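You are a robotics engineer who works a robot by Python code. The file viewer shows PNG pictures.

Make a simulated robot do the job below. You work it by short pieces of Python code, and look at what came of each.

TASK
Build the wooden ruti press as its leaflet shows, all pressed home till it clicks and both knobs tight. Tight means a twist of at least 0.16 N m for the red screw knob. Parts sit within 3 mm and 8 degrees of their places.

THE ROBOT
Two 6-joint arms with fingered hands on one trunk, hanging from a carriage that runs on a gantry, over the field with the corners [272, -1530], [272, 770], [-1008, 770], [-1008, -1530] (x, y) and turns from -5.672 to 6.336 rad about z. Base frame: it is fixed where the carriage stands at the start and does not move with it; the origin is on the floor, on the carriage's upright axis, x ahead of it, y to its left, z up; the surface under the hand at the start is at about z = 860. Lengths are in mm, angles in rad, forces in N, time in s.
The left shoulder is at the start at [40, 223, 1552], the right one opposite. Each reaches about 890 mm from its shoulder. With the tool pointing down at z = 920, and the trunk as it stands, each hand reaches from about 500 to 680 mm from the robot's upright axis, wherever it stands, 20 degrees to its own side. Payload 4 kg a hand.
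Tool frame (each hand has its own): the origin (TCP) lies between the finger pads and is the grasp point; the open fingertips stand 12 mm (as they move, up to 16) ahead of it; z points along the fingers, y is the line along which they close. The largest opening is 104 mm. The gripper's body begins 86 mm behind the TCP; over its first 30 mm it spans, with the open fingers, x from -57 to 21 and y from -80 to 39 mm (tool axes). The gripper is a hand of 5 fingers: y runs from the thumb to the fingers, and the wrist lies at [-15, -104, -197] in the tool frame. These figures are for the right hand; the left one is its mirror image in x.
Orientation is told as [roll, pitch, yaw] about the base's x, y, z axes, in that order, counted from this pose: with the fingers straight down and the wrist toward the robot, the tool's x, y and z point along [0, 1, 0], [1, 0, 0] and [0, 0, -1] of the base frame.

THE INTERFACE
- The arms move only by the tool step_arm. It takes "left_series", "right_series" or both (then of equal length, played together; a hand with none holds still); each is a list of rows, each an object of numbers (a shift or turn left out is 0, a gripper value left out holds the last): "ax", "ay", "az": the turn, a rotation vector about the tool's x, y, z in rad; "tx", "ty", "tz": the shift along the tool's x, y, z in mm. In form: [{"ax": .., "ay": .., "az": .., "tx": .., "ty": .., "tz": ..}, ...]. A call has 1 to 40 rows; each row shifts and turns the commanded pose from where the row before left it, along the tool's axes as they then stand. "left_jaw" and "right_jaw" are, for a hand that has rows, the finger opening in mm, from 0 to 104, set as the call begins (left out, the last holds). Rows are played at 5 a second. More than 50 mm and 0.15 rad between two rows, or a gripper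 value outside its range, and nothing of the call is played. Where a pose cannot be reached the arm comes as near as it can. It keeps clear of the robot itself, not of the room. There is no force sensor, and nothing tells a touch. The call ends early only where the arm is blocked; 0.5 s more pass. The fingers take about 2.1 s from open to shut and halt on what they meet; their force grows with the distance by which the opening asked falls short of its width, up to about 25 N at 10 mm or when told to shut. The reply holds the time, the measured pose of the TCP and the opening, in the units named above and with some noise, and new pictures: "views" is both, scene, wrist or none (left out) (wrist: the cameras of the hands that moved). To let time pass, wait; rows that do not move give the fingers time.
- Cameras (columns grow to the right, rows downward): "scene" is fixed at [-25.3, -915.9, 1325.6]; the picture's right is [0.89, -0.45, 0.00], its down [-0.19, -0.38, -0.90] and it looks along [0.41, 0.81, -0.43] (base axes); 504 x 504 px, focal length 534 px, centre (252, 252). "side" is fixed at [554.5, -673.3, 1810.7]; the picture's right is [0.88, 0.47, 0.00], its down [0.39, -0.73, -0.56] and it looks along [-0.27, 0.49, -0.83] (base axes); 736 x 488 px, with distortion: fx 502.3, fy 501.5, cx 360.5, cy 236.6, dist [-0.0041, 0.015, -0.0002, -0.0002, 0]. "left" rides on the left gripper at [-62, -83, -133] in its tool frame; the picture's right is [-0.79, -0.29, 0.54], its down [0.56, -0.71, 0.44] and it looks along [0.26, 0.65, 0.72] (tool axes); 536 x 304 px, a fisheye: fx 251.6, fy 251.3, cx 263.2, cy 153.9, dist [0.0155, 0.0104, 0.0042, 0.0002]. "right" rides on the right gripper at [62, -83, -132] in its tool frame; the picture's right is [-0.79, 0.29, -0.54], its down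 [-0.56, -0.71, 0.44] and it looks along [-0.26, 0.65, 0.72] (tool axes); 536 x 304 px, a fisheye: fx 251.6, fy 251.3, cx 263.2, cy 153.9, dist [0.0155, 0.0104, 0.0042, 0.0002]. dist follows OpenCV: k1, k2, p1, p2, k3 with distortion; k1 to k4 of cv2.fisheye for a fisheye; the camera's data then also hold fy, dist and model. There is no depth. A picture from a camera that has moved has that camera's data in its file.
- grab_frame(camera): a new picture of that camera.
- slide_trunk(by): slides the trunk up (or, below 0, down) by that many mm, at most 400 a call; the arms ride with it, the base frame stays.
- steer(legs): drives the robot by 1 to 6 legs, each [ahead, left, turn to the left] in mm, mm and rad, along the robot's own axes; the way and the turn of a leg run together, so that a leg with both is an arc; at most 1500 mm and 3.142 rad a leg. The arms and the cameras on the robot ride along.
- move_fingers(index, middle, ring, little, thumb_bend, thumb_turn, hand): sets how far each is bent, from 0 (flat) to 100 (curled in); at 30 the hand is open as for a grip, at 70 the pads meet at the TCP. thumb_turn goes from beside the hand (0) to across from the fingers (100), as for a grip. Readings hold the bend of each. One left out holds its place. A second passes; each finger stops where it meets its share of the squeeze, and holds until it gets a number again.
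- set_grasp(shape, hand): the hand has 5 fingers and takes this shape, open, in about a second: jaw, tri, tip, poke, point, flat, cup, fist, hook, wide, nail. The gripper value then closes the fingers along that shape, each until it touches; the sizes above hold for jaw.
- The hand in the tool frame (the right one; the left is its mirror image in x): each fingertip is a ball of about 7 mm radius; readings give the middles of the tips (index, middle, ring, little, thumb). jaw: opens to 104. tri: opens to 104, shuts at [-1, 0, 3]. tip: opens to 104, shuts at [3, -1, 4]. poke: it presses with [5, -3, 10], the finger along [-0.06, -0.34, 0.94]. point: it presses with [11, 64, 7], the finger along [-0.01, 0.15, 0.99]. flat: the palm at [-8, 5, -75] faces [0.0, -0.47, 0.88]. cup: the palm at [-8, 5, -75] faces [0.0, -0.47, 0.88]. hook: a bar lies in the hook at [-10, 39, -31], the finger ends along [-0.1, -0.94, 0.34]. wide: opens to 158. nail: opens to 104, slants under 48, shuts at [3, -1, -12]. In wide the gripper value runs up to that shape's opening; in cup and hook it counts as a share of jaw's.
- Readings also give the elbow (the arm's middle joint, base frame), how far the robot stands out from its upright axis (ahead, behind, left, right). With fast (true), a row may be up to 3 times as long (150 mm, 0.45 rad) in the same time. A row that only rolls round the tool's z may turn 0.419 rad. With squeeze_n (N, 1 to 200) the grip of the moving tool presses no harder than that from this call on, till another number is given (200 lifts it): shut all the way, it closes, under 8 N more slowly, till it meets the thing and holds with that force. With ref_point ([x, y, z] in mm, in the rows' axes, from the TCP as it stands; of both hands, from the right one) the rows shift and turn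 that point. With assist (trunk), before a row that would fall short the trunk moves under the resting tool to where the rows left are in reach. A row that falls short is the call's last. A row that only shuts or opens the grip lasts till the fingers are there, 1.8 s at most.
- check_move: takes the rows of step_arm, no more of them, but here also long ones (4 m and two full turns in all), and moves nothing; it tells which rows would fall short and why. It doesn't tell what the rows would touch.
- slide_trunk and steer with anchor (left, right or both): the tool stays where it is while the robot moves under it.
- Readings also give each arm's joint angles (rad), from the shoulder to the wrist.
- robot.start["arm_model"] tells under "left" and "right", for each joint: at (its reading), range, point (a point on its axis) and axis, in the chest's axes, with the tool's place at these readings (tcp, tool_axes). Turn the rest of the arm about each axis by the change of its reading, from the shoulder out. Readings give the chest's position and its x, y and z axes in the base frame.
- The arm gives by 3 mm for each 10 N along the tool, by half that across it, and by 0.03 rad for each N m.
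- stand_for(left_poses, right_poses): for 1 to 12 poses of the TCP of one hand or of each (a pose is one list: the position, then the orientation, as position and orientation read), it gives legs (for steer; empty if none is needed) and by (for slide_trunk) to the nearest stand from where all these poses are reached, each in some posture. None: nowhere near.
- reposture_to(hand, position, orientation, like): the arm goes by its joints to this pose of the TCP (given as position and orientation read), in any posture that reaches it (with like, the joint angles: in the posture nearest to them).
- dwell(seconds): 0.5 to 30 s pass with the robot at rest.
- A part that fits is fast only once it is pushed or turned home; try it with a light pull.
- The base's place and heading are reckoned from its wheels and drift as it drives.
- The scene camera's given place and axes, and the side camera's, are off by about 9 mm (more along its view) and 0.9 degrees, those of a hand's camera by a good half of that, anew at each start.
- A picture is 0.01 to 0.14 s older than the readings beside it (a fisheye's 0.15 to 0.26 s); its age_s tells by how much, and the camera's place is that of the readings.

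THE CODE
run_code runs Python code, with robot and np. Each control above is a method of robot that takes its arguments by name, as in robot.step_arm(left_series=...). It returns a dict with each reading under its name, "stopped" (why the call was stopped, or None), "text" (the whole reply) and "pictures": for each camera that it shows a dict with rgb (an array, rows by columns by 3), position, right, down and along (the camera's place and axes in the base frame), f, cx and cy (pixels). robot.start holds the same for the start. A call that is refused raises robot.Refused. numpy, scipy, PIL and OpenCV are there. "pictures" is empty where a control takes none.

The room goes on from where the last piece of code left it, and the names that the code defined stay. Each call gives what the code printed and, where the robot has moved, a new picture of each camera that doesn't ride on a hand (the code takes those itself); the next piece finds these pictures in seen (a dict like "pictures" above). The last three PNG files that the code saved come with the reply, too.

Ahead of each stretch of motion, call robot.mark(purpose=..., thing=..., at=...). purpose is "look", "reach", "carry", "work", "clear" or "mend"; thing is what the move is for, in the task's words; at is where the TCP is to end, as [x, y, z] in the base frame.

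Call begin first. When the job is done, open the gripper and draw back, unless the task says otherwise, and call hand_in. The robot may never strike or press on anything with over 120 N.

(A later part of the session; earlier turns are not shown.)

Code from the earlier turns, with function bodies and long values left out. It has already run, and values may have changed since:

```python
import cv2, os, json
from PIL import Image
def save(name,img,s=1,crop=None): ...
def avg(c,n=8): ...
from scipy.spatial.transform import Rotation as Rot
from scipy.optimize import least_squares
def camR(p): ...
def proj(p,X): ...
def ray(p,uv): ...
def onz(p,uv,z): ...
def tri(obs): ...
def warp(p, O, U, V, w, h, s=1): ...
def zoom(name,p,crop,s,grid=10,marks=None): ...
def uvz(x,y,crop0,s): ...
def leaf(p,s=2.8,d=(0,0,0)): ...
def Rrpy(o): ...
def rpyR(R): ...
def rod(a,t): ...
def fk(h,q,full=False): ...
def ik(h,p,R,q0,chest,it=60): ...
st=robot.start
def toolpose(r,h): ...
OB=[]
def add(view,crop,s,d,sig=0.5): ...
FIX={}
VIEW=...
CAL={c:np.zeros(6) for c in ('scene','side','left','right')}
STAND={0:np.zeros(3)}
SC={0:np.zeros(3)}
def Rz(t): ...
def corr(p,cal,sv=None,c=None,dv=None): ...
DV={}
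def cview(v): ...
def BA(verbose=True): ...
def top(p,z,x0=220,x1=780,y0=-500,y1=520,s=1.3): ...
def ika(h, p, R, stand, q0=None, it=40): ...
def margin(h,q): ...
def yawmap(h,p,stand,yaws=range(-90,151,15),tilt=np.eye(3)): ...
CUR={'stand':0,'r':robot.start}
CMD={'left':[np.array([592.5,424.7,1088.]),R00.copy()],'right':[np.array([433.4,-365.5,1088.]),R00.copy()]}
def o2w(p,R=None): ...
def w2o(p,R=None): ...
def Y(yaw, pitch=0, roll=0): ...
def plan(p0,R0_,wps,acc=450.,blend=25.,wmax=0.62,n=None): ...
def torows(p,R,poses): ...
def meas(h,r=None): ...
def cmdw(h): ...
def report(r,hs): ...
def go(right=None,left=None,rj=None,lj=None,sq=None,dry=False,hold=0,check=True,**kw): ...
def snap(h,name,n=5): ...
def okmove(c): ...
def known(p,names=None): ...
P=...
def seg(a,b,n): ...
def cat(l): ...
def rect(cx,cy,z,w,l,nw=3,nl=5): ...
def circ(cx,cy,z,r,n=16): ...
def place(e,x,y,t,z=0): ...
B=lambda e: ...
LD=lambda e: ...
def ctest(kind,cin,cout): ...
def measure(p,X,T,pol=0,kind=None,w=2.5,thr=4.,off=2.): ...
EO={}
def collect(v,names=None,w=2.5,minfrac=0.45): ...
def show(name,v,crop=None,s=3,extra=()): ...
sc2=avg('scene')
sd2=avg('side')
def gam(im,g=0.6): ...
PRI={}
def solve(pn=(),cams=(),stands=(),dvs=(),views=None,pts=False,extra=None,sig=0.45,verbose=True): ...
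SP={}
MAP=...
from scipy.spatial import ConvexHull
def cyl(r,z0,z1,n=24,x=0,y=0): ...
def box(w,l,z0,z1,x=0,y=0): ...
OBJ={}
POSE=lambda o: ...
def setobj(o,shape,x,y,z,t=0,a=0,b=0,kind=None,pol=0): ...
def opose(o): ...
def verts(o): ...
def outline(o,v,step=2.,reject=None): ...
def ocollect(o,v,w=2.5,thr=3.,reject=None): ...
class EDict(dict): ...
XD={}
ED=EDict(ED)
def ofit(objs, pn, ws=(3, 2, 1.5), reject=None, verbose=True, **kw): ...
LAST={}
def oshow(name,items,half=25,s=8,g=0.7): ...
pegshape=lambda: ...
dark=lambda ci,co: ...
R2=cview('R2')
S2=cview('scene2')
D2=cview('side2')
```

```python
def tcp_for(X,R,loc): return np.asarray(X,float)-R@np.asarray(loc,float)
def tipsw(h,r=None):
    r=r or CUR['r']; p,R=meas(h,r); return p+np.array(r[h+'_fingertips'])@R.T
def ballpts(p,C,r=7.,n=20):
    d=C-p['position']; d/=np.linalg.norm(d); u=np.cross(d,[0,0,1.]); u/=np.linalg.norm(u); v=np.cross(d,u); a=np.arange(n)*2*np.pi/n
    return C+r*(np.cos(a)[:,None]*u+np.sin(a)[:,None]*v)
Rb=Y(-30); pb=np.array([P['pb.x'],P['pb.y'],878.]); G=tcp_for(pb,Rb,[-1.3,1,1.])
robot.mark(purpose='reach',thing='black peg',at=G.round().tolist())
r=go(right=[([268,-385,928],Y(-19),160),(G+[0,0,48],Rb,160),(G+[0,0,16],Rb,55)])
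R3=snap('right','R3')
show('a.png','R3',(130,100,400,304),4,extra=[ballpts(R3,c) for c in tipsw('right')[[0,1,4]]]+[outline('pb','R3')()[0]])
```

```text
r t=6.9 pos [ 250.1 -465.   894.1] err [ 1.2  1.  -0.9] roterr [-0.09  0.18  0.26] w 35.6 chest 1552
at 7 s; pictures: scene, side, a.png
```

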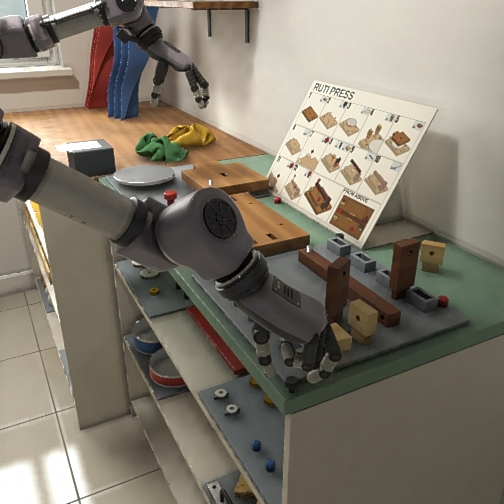

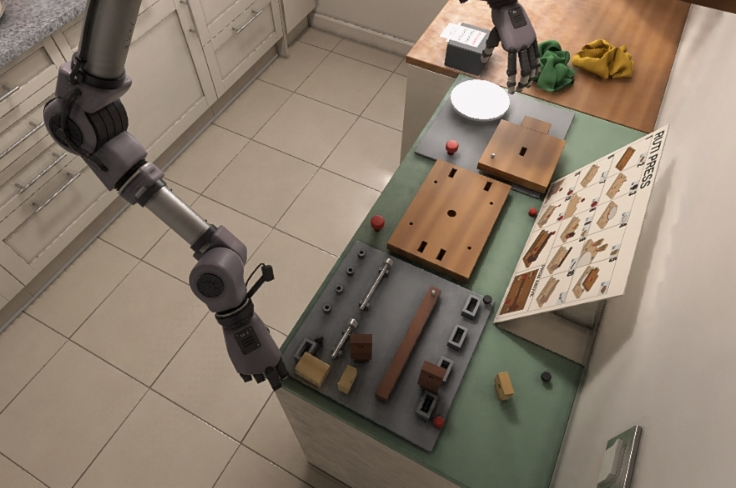

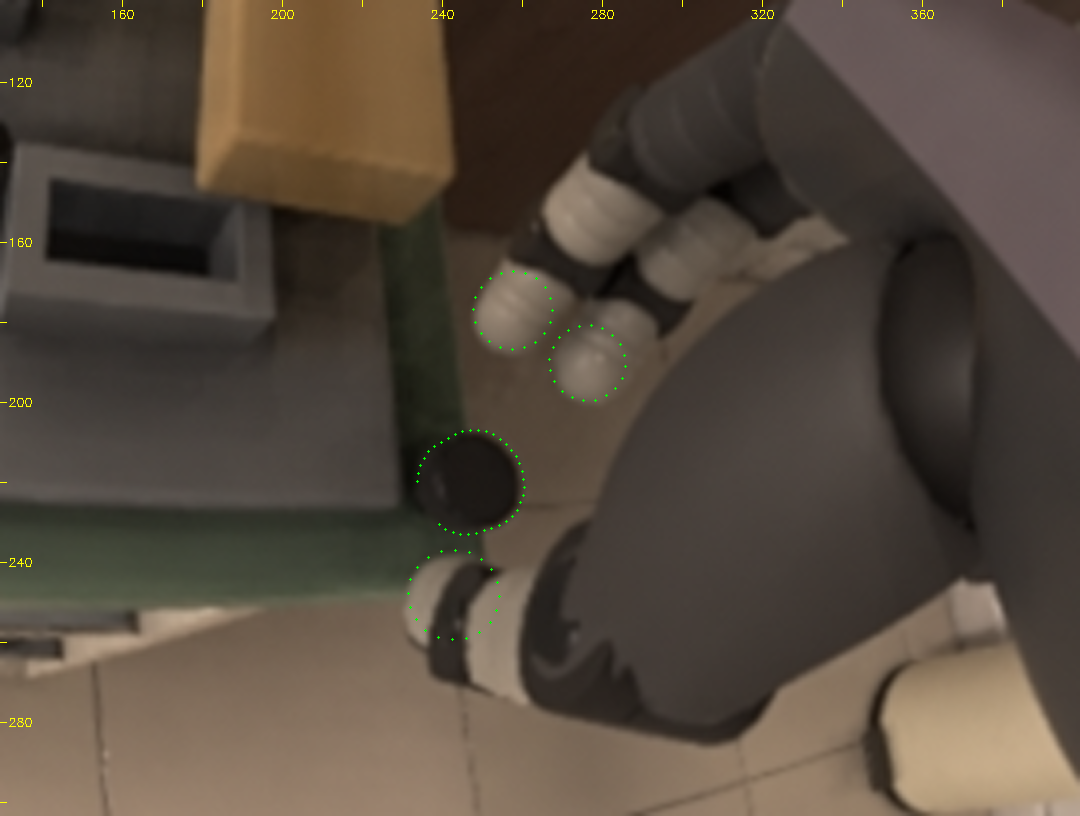

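```python
def mount(h):
    L=[((V['p']['position']-V['tool'][0])@V['tool'][1],V['tool'][1].T@camR(V['p'])) for V in VIEW.values() if V['cam']==h and 'tool' in V]
    return np.mean([a for a,b in L],0),Rot.from_matrix([b for a,b in L]).mean().as_matrix()
VIEW['R0']['tool']=toolpose(st,'right'); VIEW['L0']['tool']=toolpose(st,'left')
print([((V['p']['position']-V['tool'][0])@V['tool'][1]).round(1) for V in VIEW.values() if V['cam']=='right'])
def grip(h,w,sq=None):
    a={h+'_series':[{}],h+'_jaw':float(w)}
    if sq: a['squeeze_n']=sq
    r=robot.step_arm(**a); report(r,[h]); return r
def fkw(h,r=None):
    r=r or CUR['r']; p,R=fk(h,np.array(r[h+'_joint angles'])); A=np.array(r['chest axes']).T
    return np.array(r['chest position'])+A@p,A@R
print(fkw('right')[0],meas('right')[0])
e=np.array([1.1,0.4,-1.0])
r=go(right=[(G-e,Rb,45)])
r=grip('right',0,12); print(r['right_fingertips'])
r=go(right=[(G+[0,0,25],Rb,70),(G+[5,20,85],Y(-20),200)])
R4=snap('right','R4')
show('a.png','R4',(180,130,340,290),6,extra=[ballpts(R4,c) for c in tipsw('right')[[0,1,4]]])
```

```text
[array([  61.7,  -83.4, -132.4]), array([  61. ,  -83.3, -131.5]), array([  63. ,  -83.3, -132.1]), array([  61.3,  -83.3, -131.8])]
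[ 247.191 -464.84   894.519] [ 250.1 -465.   894.1]
r t=8.0 pos [ 248.4 -466.4  881.3] err [ 0.6 -0.   1.3] roterr [-0.09  0.18  0.26] w 35.6 chest 1552
r t=9.9 pos [ 247.1 -466.1  881.5] err [-0.7  0.3  1.5] roterr [-0.09  0.18  0.26] w 9.8 chest 1552
[[7.3, 12.7, 3.3], [-9.5, 12.6, 3.7], [-26.3, -6.9, -61.2], [-41.4, -9.6, -66.0], [0.2, -12.5, 3.0]]
r t=11.6 pos [ 253.8 -446.7  965.1] err [-0.1 -0.7  1.1] roterr [-0.   -0.18  0.23] w 9.1 chest 1552
at 12 s; pictures: scene, side, a.png
```

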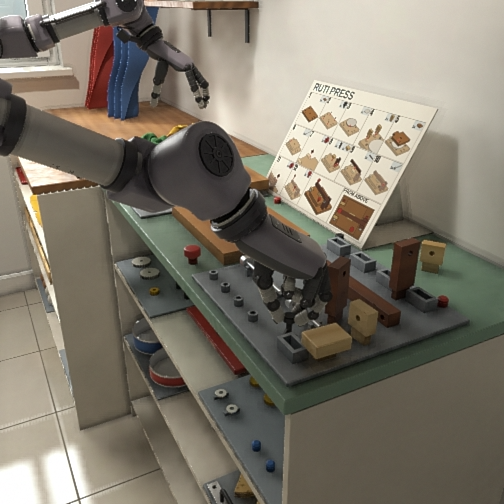

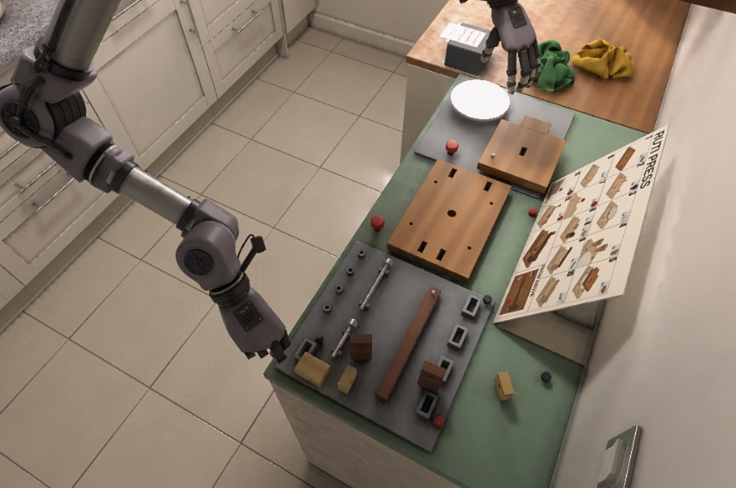

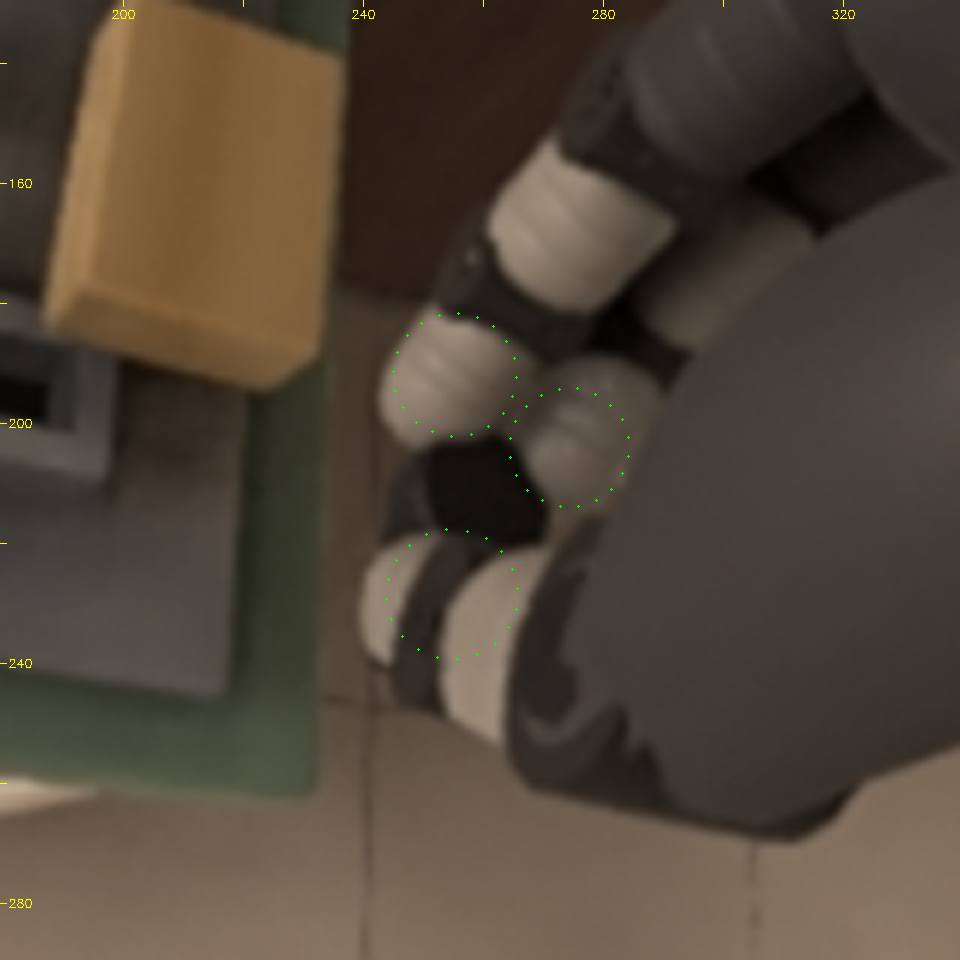

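```python
def fix(name,c): VIEW[name]=dict(p=avg(c,5),cam=c,stand=None); return cview(name)
S4=fix('S4','scene'); p,R=meas('right')
setobj('pb',pegshape,*(p+R@[-1.2,0,3.4]),kind=dark,pol=1)
c=proj(S4,p).astype(int)
im=gam(show(None,'S4',(c[0]-30,c[1]-30,c[0]+30,c[1]+30),11,extra=[outline('pb','S4')()[0]]))
im2=gam(show(None,'R4',(230,180,290,240),11,extra=[outline('pb','R4')()[0]]),0.5)
Image.fromarray(np.hstack([im,im2])).save('a.png'); print(CUR['r']['right_fingertips'])
```

```text
[[7.3, 12.7, 3.3], [-9.5, 12.6, 3.7], [-26.6, -5.0, -65.5], [-43.1, -7.9, -70.7], [-1.1, -11.7, 3.0]]
at 12 s; pictures: a.png
```

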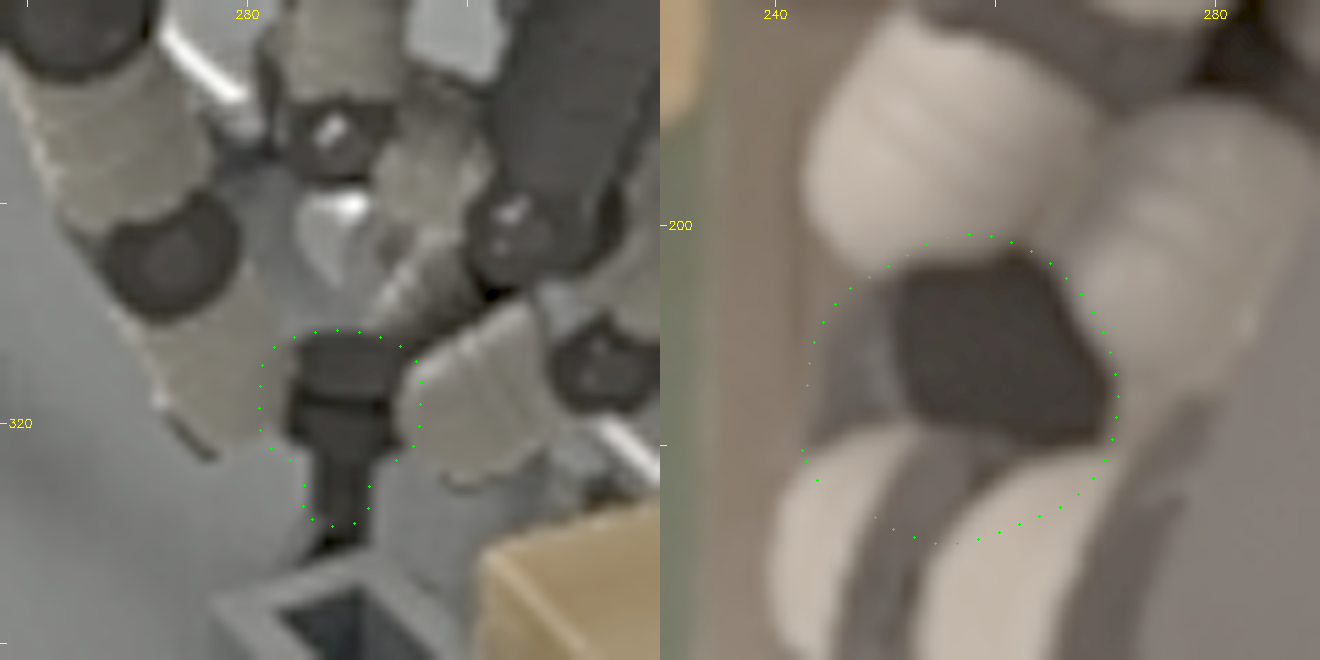

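```python
def best(h,p,stand,Rs,q0=None):
    out=[]
    for k,R in Rs.items():
        q,e=ika(h,p,R,stand,q0,40)
        if e<1: out.append((k,min(margin(h,q),abs(q[5])-0.15,q[3]-0.25)))
    return out
def fmt(o,th=0.12): return ','.join('%s'%k for k,m in o if m>th)
YS={y:Y(y) for y in range(-60,121,15)}
TG={'h1':(342,-40,895),'h2':(482,-40,895),'h3':(342,100,895),'h4':(482,100,895),'c':(561,-137,888),'d':(716,-235,880),'a':(297,-372,880)}
for stand in [(150,260,0,1552),(150,260,0,1500),(200,300,0,1552),(200,300,0,1500),(180,280,0,1470),(230,280,0,1530)]:
    print(stand,' | '.join(k+':'+fmt(best('right',p,stand,YS)) for k,p in TG.items()))
```

```text
(150, 260, 0, 1552) h1:-60,-45,-30,-15,0,15,30,45,60,75,90,105,120 | h2:-60,-45,-30,-15,0,15,30,45,60,75,90,105,120 | h3:15,30,45,60,75,90,105,120 | h4:15,30,45,60,75,90,105,120 | c:-60,-45,-30,-15,0,15,30,45,60,75 | d: | a:-60,0,15
(150, 260, 0, 1500) h1:-60,-45,-30,-15,0,15,30,45,60,75,90,105,120 | h2:-60,-45,-30,-15,0,15,30,45,60,75,90,105,120 | h3:30,45,60,75,90,105,120 | h4:15,30,45,60,75,90,105,120 | c:-60,-45,-30,-15,0,15,30,45,60,75,90,105,120 | d:-45,-30,-15,0 | a:-60,0,15,30,45,60
(200, 300, 0, 1552) h1:-60,-45,-30,15,30,45,60,75,90,105,120 | h2:-60,-45,-30,-15,0,15,30,45,60,75,90,105,120 | h3:-30,0,15,30,45,60,75,90,105,120 | h4:-15,0,15,30,45,60,75,90,105,120 | c:-60,-45,-30,-15,0,15,30,45,60,75,90 | d: | a:-15
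(200, 300, 0, 1500) h1:-60,-45,-30,-15,0,15,30,45,60,75,90,105,120 | h2:-60,-45,-30,-15,0,15,30,45,60,75,90,105,120 | h3:15,30,45,60,75,90,105,120 | h4:0,15,30,45,60,75,90,105,120 | c:-60,-45,-30,-15,0,15,30,45,60,75,90,105,120 | d:-60,-45,-30,-15,0 | a:-60,-15,0,15
(180, 280, 0, 1470) h1:-60,-45,-30,-15,0,15,30,45,60,75,90,105,120 | h2:-60,-45,-30,-15,0,15,30,45,60,75,90,105,120 | h3:30,45,60,75,90,105 | h4:15,30,45,60,75,90,105 | c:-60,-45,-30,-15,0,15,30,45,60,75,90,105,120 | d:-60,-45,-30,-15,0,15 | a:-60,0,15,30,45,90,105
(230, 280, 0, 1530) h1:-60,-45,-30,15,30,45,60,75,90,105,120 | h2:-60,-45,-30,-15,0,15,30,45,60,75,90,105,120 | h3:15,30,45,60,75,90,105,120 | h4:15,30,45,60,75,90,105,120 | c:-60,-45,-30,-15,0,15,30,45,60,75,90,105,120 | d:-60,-45,-30,-15,0,15 | a:-15,0,15
at 12 s; pictures: none, as the robot has not moved
```

```python
def drive(dx,dy,dth=0,legs=None):
    before={h:toolpose(CUR['r'],h) for h in CMD}; err={h:(before[h][0]-CMD[h][0],before[h][1]@CMD[h][1].T) for h in CMD}
    h0=CUR['r']['robot x, y, heading'][2]
    r=robot.steer(legs=legs or [[float(dx),float(dy),float(dth)]])
    s=CUR['stand']+1; STAND[s]=STAND[s-1].copy(); SP[s]=STAND[s].copy(); SC[s]=np.array([400.,0,0]); CUR['stand']=s
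    for h in CMD:
        p,R=toolpose(r,h); CMD[h]=[p-err[h][0],err[h][1].T@R]
    report(r,['right','left']); print('carriage',r['robot x, y, heading']); return r
def trunk(by):
    z0=CUR['r']['chest position'][2]; r=robot.slide_trunk(by=float(by))
    for h in CMD: CMD[h][0]=CMD[h][0]+[0,0,by]
    report(r,['right','left']); return r
def locate(views,names=None,ws=(6,4,2.5,1.5),stand=None,verbose=True,dv=False):
    s=CUR['stand'] if stand is None else stand
    for w in ws:
        for v in views: collect(v,names,w=w)
        allv=[v for v in VIEW if VIEW[v]['stand']==s and EO.get(v)]
        solve(stands=[s],dvs=allv if (dv or w==ws[-1]) else (),views=allv,sig=0.45 if w<3 else 1.2,verbose=verbose and w==ws[-1])
    if verbose:
        for v in views: print(v,{k:len(i) for k,i,e,n in EO[v]},DV[v][:3].round(2),np.degrees(DV[v][3:]).round(2))
robot.mark(purpose='carry',thing='black peg',at=[342,100,905])
r=go(right=[([245,-390,1050],Y(10))],left=[([290,280,1095],Y(-35))])
r=drive(180,280)
print(r['text'][:1500])
r=trunk(-60)
R5=snap('right','R5'); locate(['R5']); show('a.png','R5',(0,0,400,304))
```

```text
r t=13.4 pos [ 244.6 -388.5 1049.7] err [-0.4  1.5 -0.3] roterr [0.04 0.12 0.08] w 9.1 chest 1552
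l t=13.4 pos [ 290.1  279.7 1094.8] err [ 0.1 -0.3 -0.2] roterr [-0.15 -0.31 -0.06] w 103.6 chest 1552
r t=15.7 pos [ 423.7 -115.5 1049.9] err [-0.4  1.5 -0.3] roterr [0.04 0.12 0.08] w 9.7 chest 1552
l t=15.7 pos [ 463.5  554.6 1094.7] err [ 0.1 -0.3 -0.2] roterr [-0.15 -0.31 -0.06] w 103.6 chest 1552
carriage [176.8, 272.7, 0.007]
clock: 15.7
left_position: [463.5, 554.6, 1094.7]
left_orientation: [-0.001, -0.003, -0.605]
left_gripper_width: 103.6
left_shape: jaw
left_bend: [30.0, 30.0, 30.0, 30.0, 30.0, 98.0]
left_fingertips: [[-11.2, 57.8, 3.0], [10.4, 58.5, 3.0], [30.7, 59.2, 0.4], [54.9, 55.5, -17.9], [-0.6, -58.7, 1.9]]
left_joint angles: [-0.611, 0.545, 0.0, 2.382, 0.597, -1.052, -0.257]
left_elbow: [68.9, 673.7, 1296.2]
right_position: [423.7, -115.5, 1049.9]
right_orientation: [0.0, 0.004, 0.178]
right_gripper_width: 9.7
right_shape: tri
right_bend: [66.0, 67.0, 100.0, 100.0, 67.0, 100.0]
right_fingertips: [[7.3, 12.7, 3.3], [-10.1, 11.7, 2.9], [-27.2, -4.2, -65.0], [-43.3, -7.0, -70.0], [0.1, -12.1, 2.8]]
right_joint angles: [-0.96, 0.867, 0.0, 2.14, 0.108, -0.476, 0.634]
right_elbow: [56.2, -213.3, 1399.2]
trunk travel left (down, up): [-725.0, 75.0]
robot x, y, heading: [176.8, 272.7, 0.007]
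stands out: [376.0, 203.0, 476.0, 566.0]
chest position: [176.0, 272.6, 1551.9]
chest axes: [[1.0, 0.0059, 0.0001], [-0.0059, 1.0, 0.0001], [-0.0001, -0.0001, 1.0]]
r t=17.0 pos [ 424.2 -114.6  989.8] err [ 0.1  2.4 -0.4] roterr [0.04 0.12 0.08] w 7.5 chest 1492
l t=17.0 pos [ 464.1  555.5 1035.6] err [0.7 0.6 0.7] roterr [-0.15 -0.31 -0.18] w 103.6 chest 1492
n 196 med|r| px 0.10 
stand 1 [0.68 0.29] 0.106
R5 {'base': 49, 'h0': 16, 'lid': 12, 'h1': 12, 'h2': 12, 'h4': 12, 'm1': 16, 'm2': 16, 'm4': 16, 's2o': 11, 's2i': 15} [ 0.    0.   -0.66] [-0.05  0.02  0.  ]
at 17 s; pictures: scene, side, a.png
```

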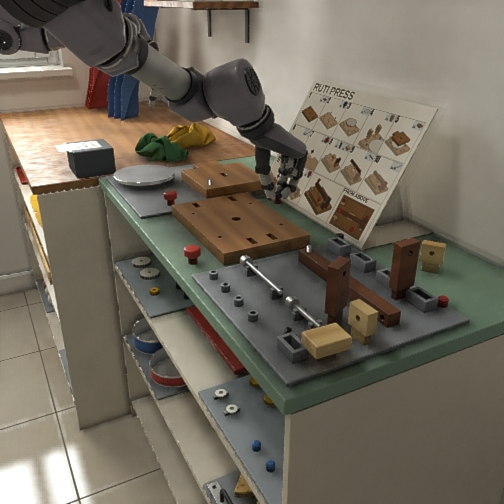

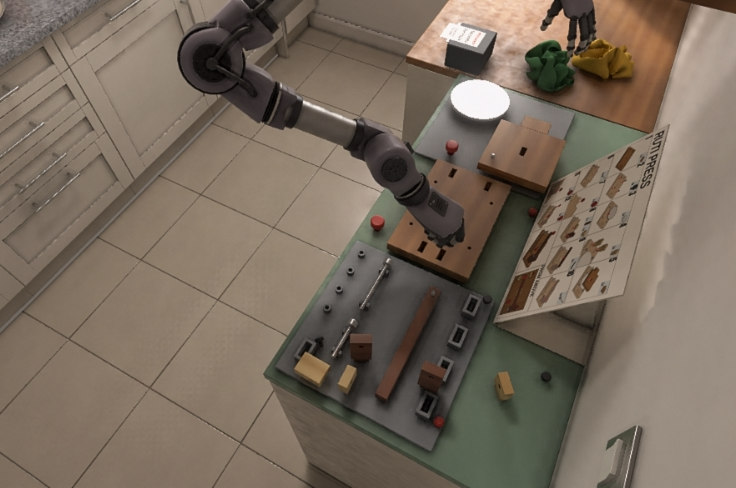

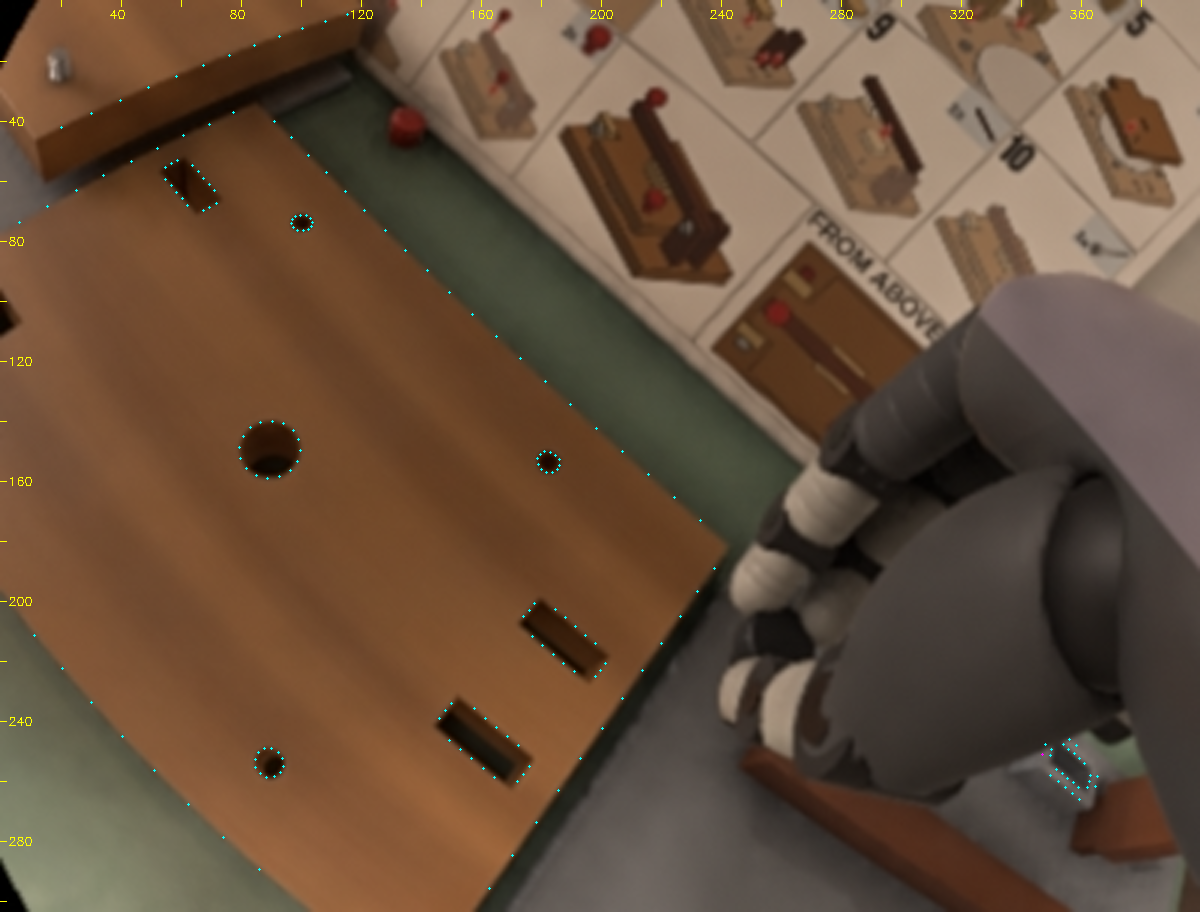

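```python
S5=fix('S5','scene'); D5=fix('D5','side'); p,R=meas('right')
setobj('pb',pegshape,*(p+R@[-1.2,0,3.4]),kind=dark,pol=1)
c=proj(S5,p).astype(int)
im=gam(show(None,'S5',(c[0]-20,c[1]-20,c[0]+20,c[1]+20),16,extra=[outline('pb','S5')()[0]]))
im2=gam(show(None,'R5',(236,190,276,230),16,extra=[outline('pb','R5')()[0]]),0.5)
Image.fromarray(np.hstack([im,im2])).save('a.png'); print(CUR['r']['right_fingertips'])
def leaf2(p,u0,v0,w,h,s):
    O=np.array([743,245,1124.]); U=np.array([0,-1,0.]); V=np.array([592-743,0,863-1124.]); V/=np.linalg.norm(V)
    return warp(p,O+u0*U+v0*V,U,V,w,h,s)
Image.fromarray(gam(leaf2(cview('R5'),80,30,340,275,4),0.8)).save('b.png')
```

```text
[[7.3, 12.7, 3.3], [-10.0, 12.7, 4.4], [-27.2, -4.2, -65.0], [-43.3, -7.0, -70.0], [-0.8, -11.8, 3.1]]
at 17 s; pictures: a.png, b.png
```

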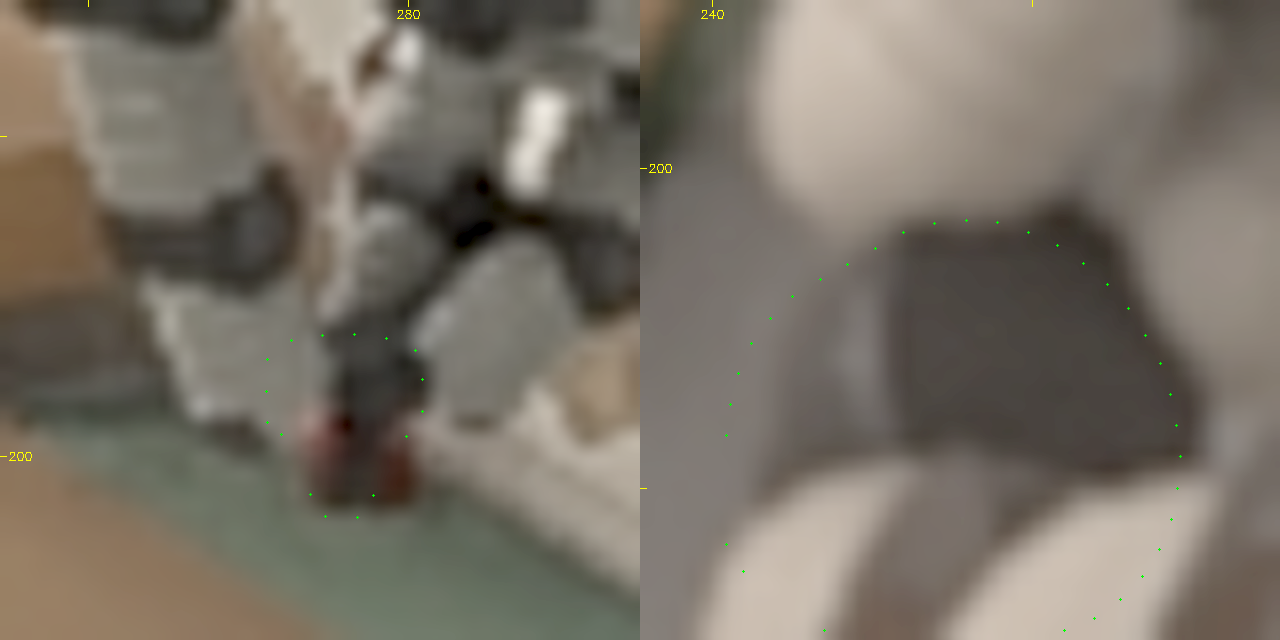

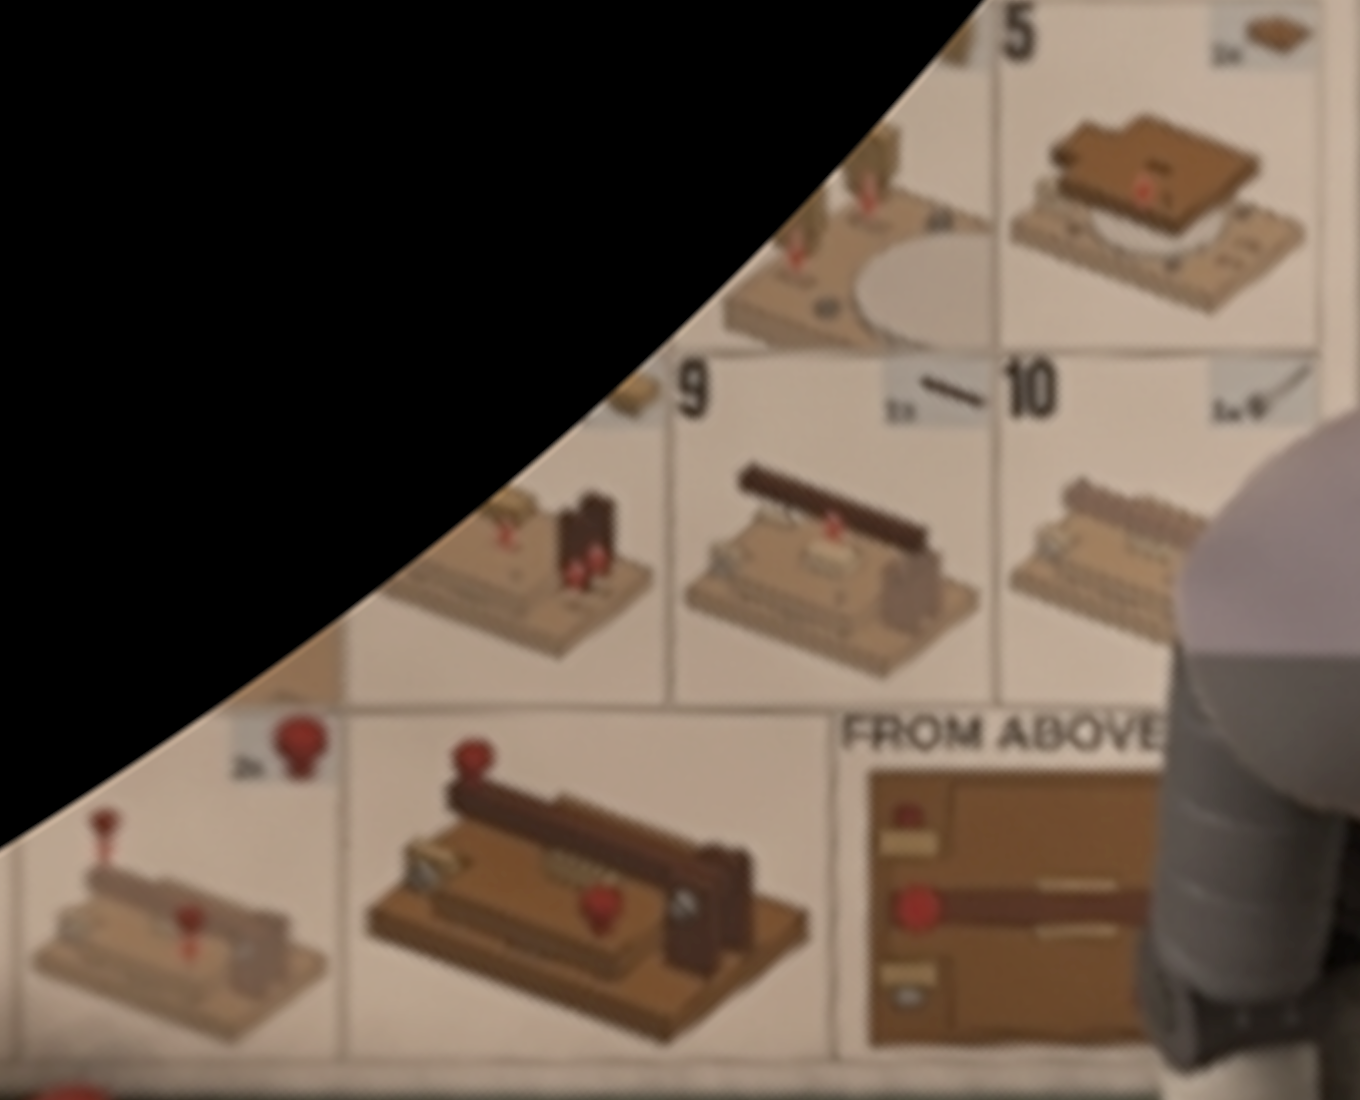

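```python
def emount(h):
    t,R=mount(h); return t+R@CAL[h][:3],R@Rot.from_rotvec(CAL[h][3:]).as_matrix()
def vtool(v):
    p=cview(v); t,M=emount(VIEW[v]['cam']); R=camR(p)@M.T; return p['position']-R@t,R
def bpt(x,y,z=0): return Rz(P['bt'])@np.array([x,y,z],float)+[P['bx'],P['by'],P['bz']]
LOC=np.array([-1.2,0,3.4]); Rh=Y(45); H=bpt(-70,70); T=tcp_for(H+[0,0,18],Rh,LOC)
r=go(right=[(T+[6,-20,45],Y(42),220),(T+[0,0,22],Rh,150),(T+[0,0,5],Rh,50)])
R6=snap('right','R6'); locate(['R6'],ws=(3,2,1.5)); S6=fix('S6','scene'); D6=fix('D6','side')
p,R=vtool('R6'); print('visual tool',p,'err',p-cmdw('right')[0],'peg-hole',p+R@LOC-H)
setobj('pb',pegshape,*(p+R@LOC),kind=dark,pol=1)
def trio(name,o,hv,sv,dv,half=20,s=11,extra=()):
    ims=[]
    for v in (hv,sv,dv):
        q=cview(v); Hh,Ww=q['rgb'].shape[:2]; c=proj(q,np.vstack(verts(o)).mean(0)).astype(int); c=np.clip(c,half,[Ww-half,Hh-half])
        ims.append(gam(show(None,v,(c[0]-half,c[1]-half,c[0]+half,c[1]+half),s,extra=[outline(o,v)()[0]]+list(extra)),0.65))
    Image.fromarray(np.hstack(ims)).save(name)
trio('a.png','pb','R6','S6','D6',extra=[ED['h3'][0]()[0]])
show('b.png','R6',(0,0,400,304),2)
```

```text
r t=19.6 pos [342.3 103.9 912.5] err [ 0.8  3.1 -1.3] roterr [ 0.24 -0.08  0.08] w 7.5 chest 1492
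n 262 med|r| px 0.11 
stand 1 [1.36 0.35] -0.247
R6 {'base': 8, 'lid': 36, 'lidm': 16} [0.15 0.24 0.23] [ 0.02 -0.01  0.01]
visual tool [342.251 105.444 911.871] err [-0.501  4.203 -1.931] peg-hole [ 0.804  4.628 21.067]
at 20 s; pictures: scene, side, a.png, b.png
```

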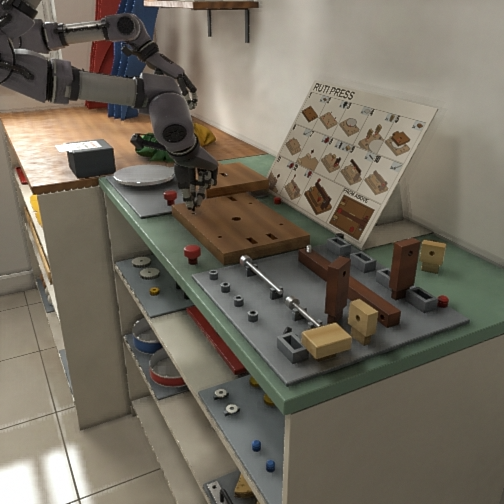

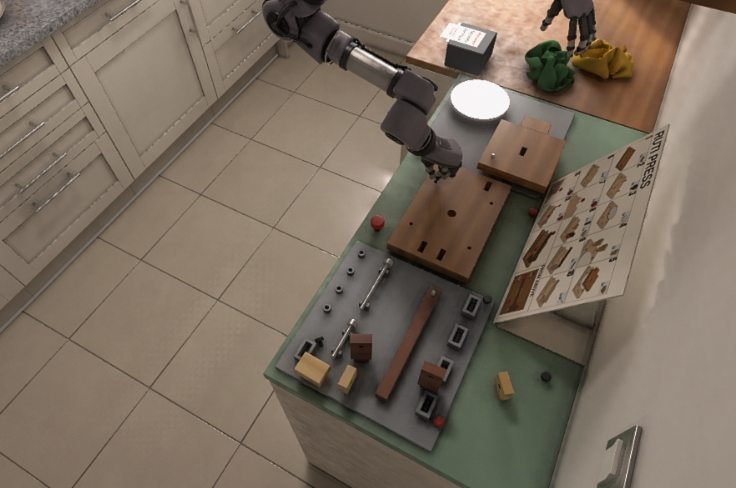

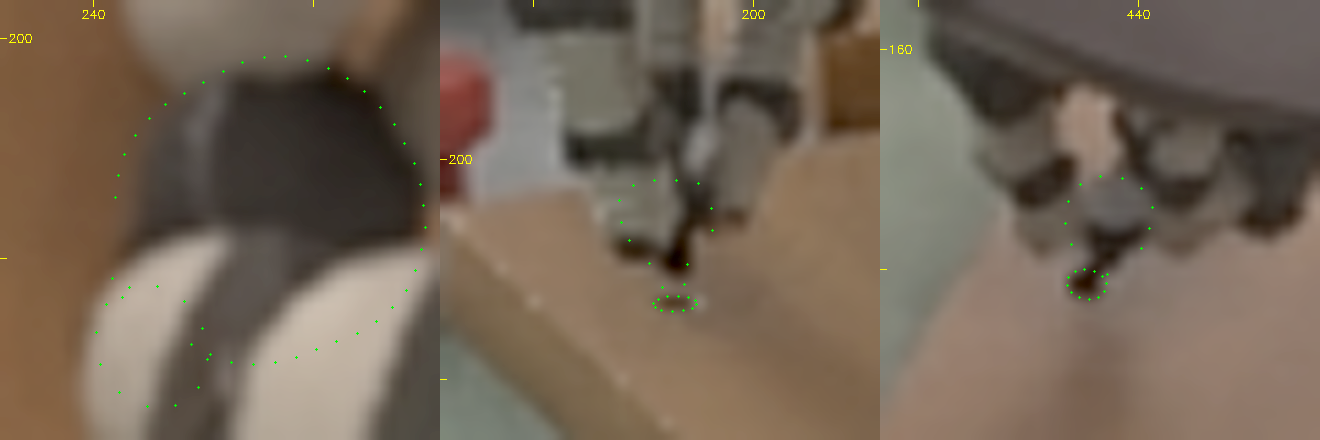

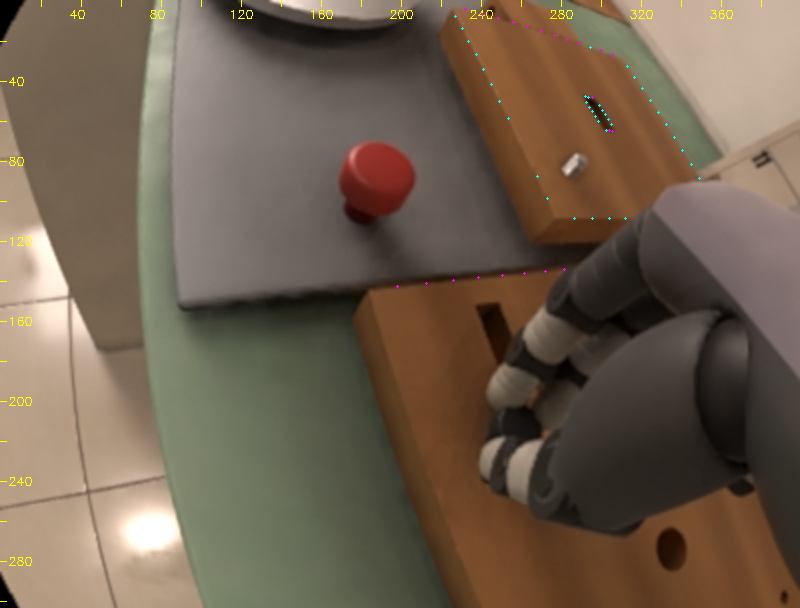

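```python
STAND[1]=np.array([0.68,0.29,np.radians(0.106)]); DV['R6']=np.zeros(6); EO['R6']=[]
BASE=['base','h0','h1','h2','h3','h4','m1','m2','m3','m4']
show('a.png','R6',(136,0,536,304),3,extra=[ED[k][0]()[0] for k in BASE+['lid','lidm']])
V=VIEW['R6']; print((V['p']['position']-V['tool'][0])@V['tool'][1], np.degrees(Rot.from_matrix(mount('right')[1].T@V['tool'][1].T@camR(V['p'])).as_rotvec()))
```

```text
[  63.939  -83.577 -130.908] [-0.035  0.008 -0.002]
at 20 s; pictures: a.png
```

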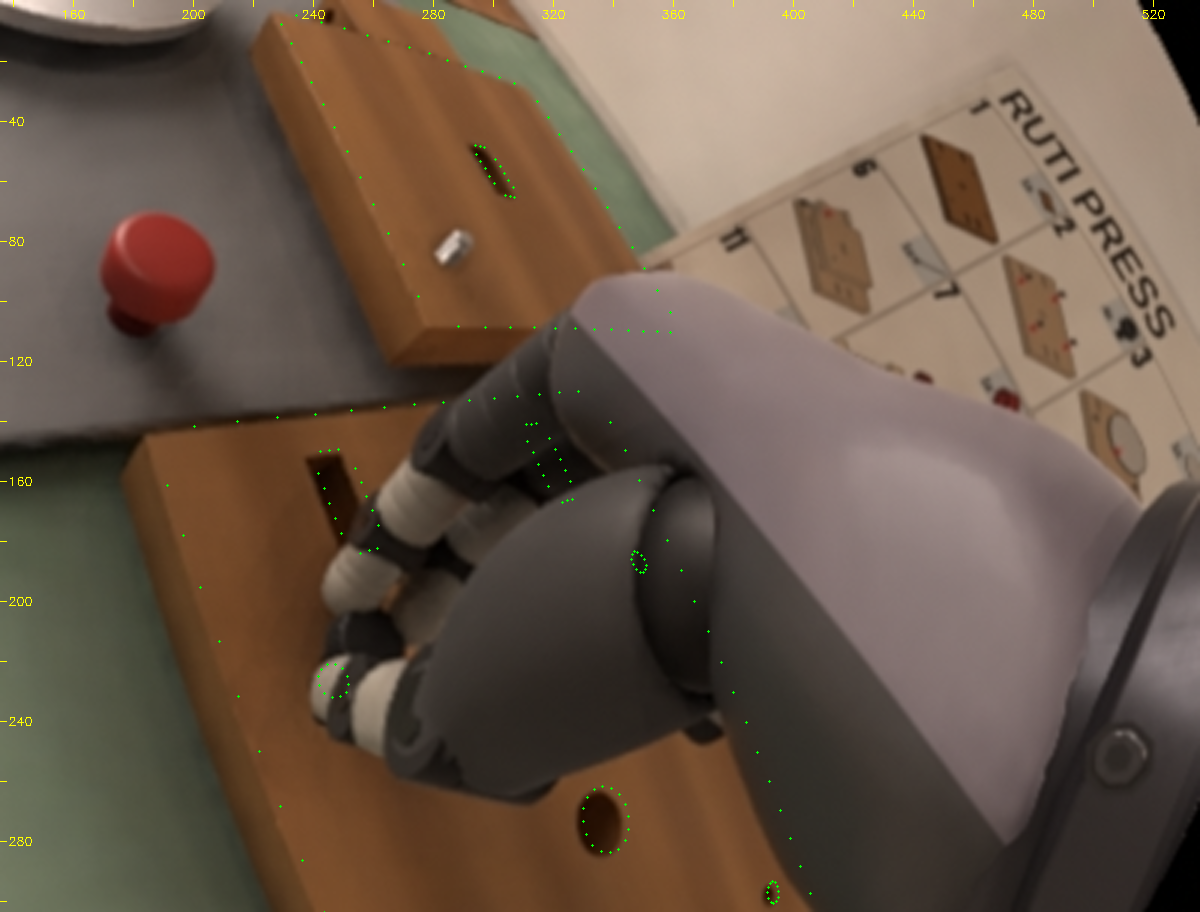

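```python
import inspect
DVS=np.array([.9,.9,.9,.002,.002,.002])
def solve(pn=(),cams=(),stands=(),dvs=(),views=None,pts=False,extra=None,sig=0.45,verbose=True,nfev=25):
    views=views or [v for v in EO]
    x0=np.concatenate([[P[n] for n in pn]]+[CAL[c] for c in cams]+[STAND[s] for s in stands]+[DV.get(v,np.zeros(6)) for v in dvs]).astype(float)
    p0=np.array([P[n] for n in pn])
    def unpack(x):
        i=len(pn)
        for n,a in zip(pn,x): P[n]=float(a)
        for c in cams: CAL[c]=x[i:i+6].copy(); i+=6
        for s in stands: STAND[s]=x[i:i+3].copy(); i+=3
        for v in dvs: DV[v]=x[i:i+6].copy(); i+=6
    def res(x):
        unpack(x); r=[]; G={}
        for v in views:
            if not EO.get(v): continue
            Xs=[];E=[];N=[];Pl=[]
            for k,i,e,n in EO[v]:
                if k not in G: G[k]=ED[k][0]()[0]
                Xs.append(G[k][i]); E.append(e); N.append(n); Pl.append(np.full(len(i),ED[k][1]))
            d=((proj(cview(v),np.vstack(Xs))-np.vstack(E))*np.vstack(N)).sum(1)+np.concatenate(Pl)*P['eb_'+VIEW[v]['cam']]
            d=d/sig; r.append(np.sign(d)*1.5*np.sqrt(np.log1p((d/1.5)**2)))
        if pts:
            for v,n,uv,s in OB:
                if n in FIX: r.append((proj(cview(v),FIX[n])-uv)/(s*(2.5 if VIEW[v]['stand'] is not None else 1.5)))
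        for c in cams:
            k=1 if c in('scene','side') else 0.55
            r.append(CAL[c]/(k*np.array([9,9,14,.014,.014,.014])))
        for s in stands: r.append((STAND[s]-SP.get(s,0))/[4,4,.006])
        for v in dvs: r.append(DV[v]/DVS)
        if len(pn): r.append((x[:len(pn)]-p0)/30.)
        for n in pn:
            if n in PRI: r.append([(P[n]-PRI[n][0])/PRI[n][1]])
        if extra: r.append(extra())
        return np.concatenate(r)
    s=least_squares(res,x0,x_scale='jac',max_nfev=nfev); r=res(s.x)
    try: sd_=np.sqrt(np.diag(np.linalg.inv(s.jac.T@s.jac)))
    except Exception: sd_=0*s.x
    if verbose:
        print('n',len(r),'med px %.2f'%(np.median(np.abs(r))*sig),' '.join('%s=%.3g(%.2g)'%(n,P[n],e) if abs(P[n])<10 else '%s=%.1f(%.2g)'%(n,P[n],e) for n,e in zip(pn,sd_)))
        for c in cams: print(c,CAL[c][:3].round(2),np.degrees(CAL[c][3:]).round(2))
        for s_ in stands: print('stand',s_,STAND[s_][:2].round(2),np.degrees(STAND[s_][2]).round(3))
    return s
def locate(views,names=None,ws=(7,4,2.5,1.5),verbose=True):
    s=VIEW[views[0]]['stand']
    for w in ws:
        for v in views: collect(v,names,w=w,minfrac=0.4)
        allv=[v for v in VIEW if VIEW[v]['stand']==s and EO.get(v)][-6:]
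        if allv: solve(stands=[s] if s else [],dvs=allv,views=allv,sig=0.45 if w<3 else 1.2,verbose=verbose and w==ws[-1])
    if verbose:
        for v in views: print(v,{k:len(i) for k,i,e,n in EO[v]},DV.get(v,np.zeros(6))[:3].round(2),np.degrees(DV.get(v,np.zeros(6))[3:]).round(2))
locate(['R6'],BASE+['lid','lidm'])
locate(['R3','R4'],['s5o','s5i'],ws=(4,3),verbose=False); EO['R3']=[];EO['R4']=[]; DV['R3']*=0; DV['R4']*=0
views=['scene1','side1','R0','L0','R1','L1','R2','R5','R6']
PRI['bz']=(887.6,1.)
s=solve(MAP,list(CAL),[1],[v for v in views if VIEW[v]['stand'] is not None],views,pts=True)
for v in views[2:]: print(v,DV[v][:3].round(2),np.degrees(DV[v][3:]).round(2))
p,R=vtool('R6'); H=bpt(-70,70); print('visual tool',p,'err',p-cmdw('right')[0],'peg-hole',p+R@LOC-H)
setobj('pb',pegshape,*(p+R@LOC),kind=dark,pol=1); trio('a.png','pb','R6','S6','D6',extra=[ED['h3'][0]()[0]])
```

```text
n 304 med px 0.13 
stand 1 [1.77 0.78] 0.004
R6 {'base': 15, 'h0': 16, 'h2': 7, 'm3': 11, 'lid': 37, 'lidm': 16} [0.81 0.47 0.99] [-0.18 -0.   -0.04]
n 1910 med px 0.09 bx=412.3(0.65) by=30.2(0.64) bt=0.00121(0.0013) bz=887.2(0.58) bw=95.2(0.15) bl=142.2(0.21) hx=70.0(0.13) hy=69.9(0.14) hr=4.18(0.1) h0r=10.4(0.11) mw=6.38(0.092) ml=15.3(0.11) mxa=22.1(0.079) mya=115.0(0.19) mxb=45.0(0.12) myb=115.0(0.22) lx=496.8(0.72) ly=277.5(0.76) lt=0.00182(0.0021) lz=902.9(0.6) lw=85.3(0.17) ll=85.2(0.19) tw=35.6(0.32) tl=127.7(0.42) sz=887.5(0.59) sw=12.6(0.13) sl=21.6(0.15) siw=7.24(0.13) sil=16.2(0.14) rz=880.3(0.63) ri=4.59(0.071) sx0=537.6(0.67) sy0=-166.4(0.67) rx0=277.1(0.76) ry0=-156.8(0.68) sx1=537.7(0.7) sy1=-241.4(0.68) rx1=277.1(0.78) ry1=-206.8(0.67) sx2=537.7(0.74) sy2=-316.4(0.72) rx2=277.2(0.8) ry2=-256.8(0.67) sx3=538.1(0.79) sy3=-391.7(0.77) rx3=277.1(0.83) ry3=-306.8(0.7) eb_scene=-0.218(0.042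) eb_side=-0.211(0.048) eb_left=-0.279(0.053) eb_right=-0.279(0.063)
scene [-14.28  13.2  -10.38] [-0.39  0.77  0.17]
side [ 2.34  1.36 -1.98] [-0.   -0.15  0.24]
left [-5.05  2.85  0.5 ] [-0.01 -0.06  0.31]
right [ 5.22 -5.36  3.12] [-0.23 -0.26  0.69]
stand 1 [1.39 0.75] -0.026
R0 [0.28 0.02 0.34] [ 0.02 -0.05 -0.06]
L0 [0.03 0.11 0.32] [ 0.02  0.   -0.11]
R1 [ 0.16  0.39 -0.44] [ 0.07  0.02 -0.04]
L1 [ 0.01  0.09 -0.27] [-0.   0.   0.1]
R2 [-0.29 -0.    0.19] [ 0.   -0.02  0.03]
R5 [-0.54 -0.33 -0.72] [0.   0.04 0.08]
R6 [0.61 0.37 0.77] [-0.05 -0.03 -0.04]
visual tool [342.387 105.518 912.431] err [-0.01   4.101 -1.371] peg-hole [ 1.003  4.61  21.803]
at 20 s; pictures: a.png
```

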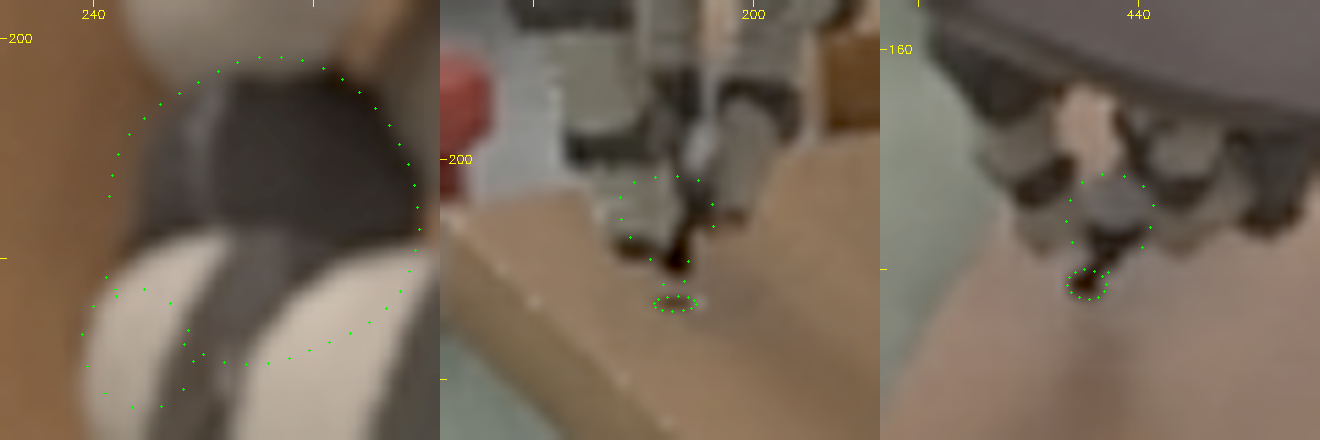

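```python
def prior_pose(o,x,s):
    return lambda:(np.array([P[o+'.x'],P[o+'.y'],P[o+'.z']])-x)/s
darkwood=lambda ci,co:(ci.mean(1)<80)&(np.abs(ci[:,0]-ci[:,2])<30)&(co[:,0]>1.25*co[:,2])
x0=p+R@LOC
setobj('pb',pegshape,*x0,kind=darkwood,pol=1)
Dp=cview('D6'); Sp=cview('S6')
rej={'R6':lambda q:q[1]>218 or q[1]<205,'S6':lambda q:q[1]<206,'D6':lambda q:q[1]<177 or q[1]>179.5}
ofit({'pb':['R6','S6','D6']},['pb.x','pb.y','pb.z'],reject=rej,extra=prior_pose('pb',x0,1.5),ws=(3,2.5,2))
X=opose('pb')[0]; print('loc',(X-p)@R,'peg-hole',X-H)
trio('a.png','pb','R6','S6','D6',half=14,s=16,extra=[ED['h3'][0]()[0],circ(*X,9,30)[0]])
```

```text
n 25 med px 0.24 pb.x=343.9(0.45) pb.y=103.9(0.28) pb.z=909.7(0.57)
{'pb@R6': 13, 'pb@S6': 4, 'pb@D6': 2}
loc [-2.263 -0.098  2.705] peg-hole [ 1.683  3.786 22.497]
at 20 s; pictures: a.png
```

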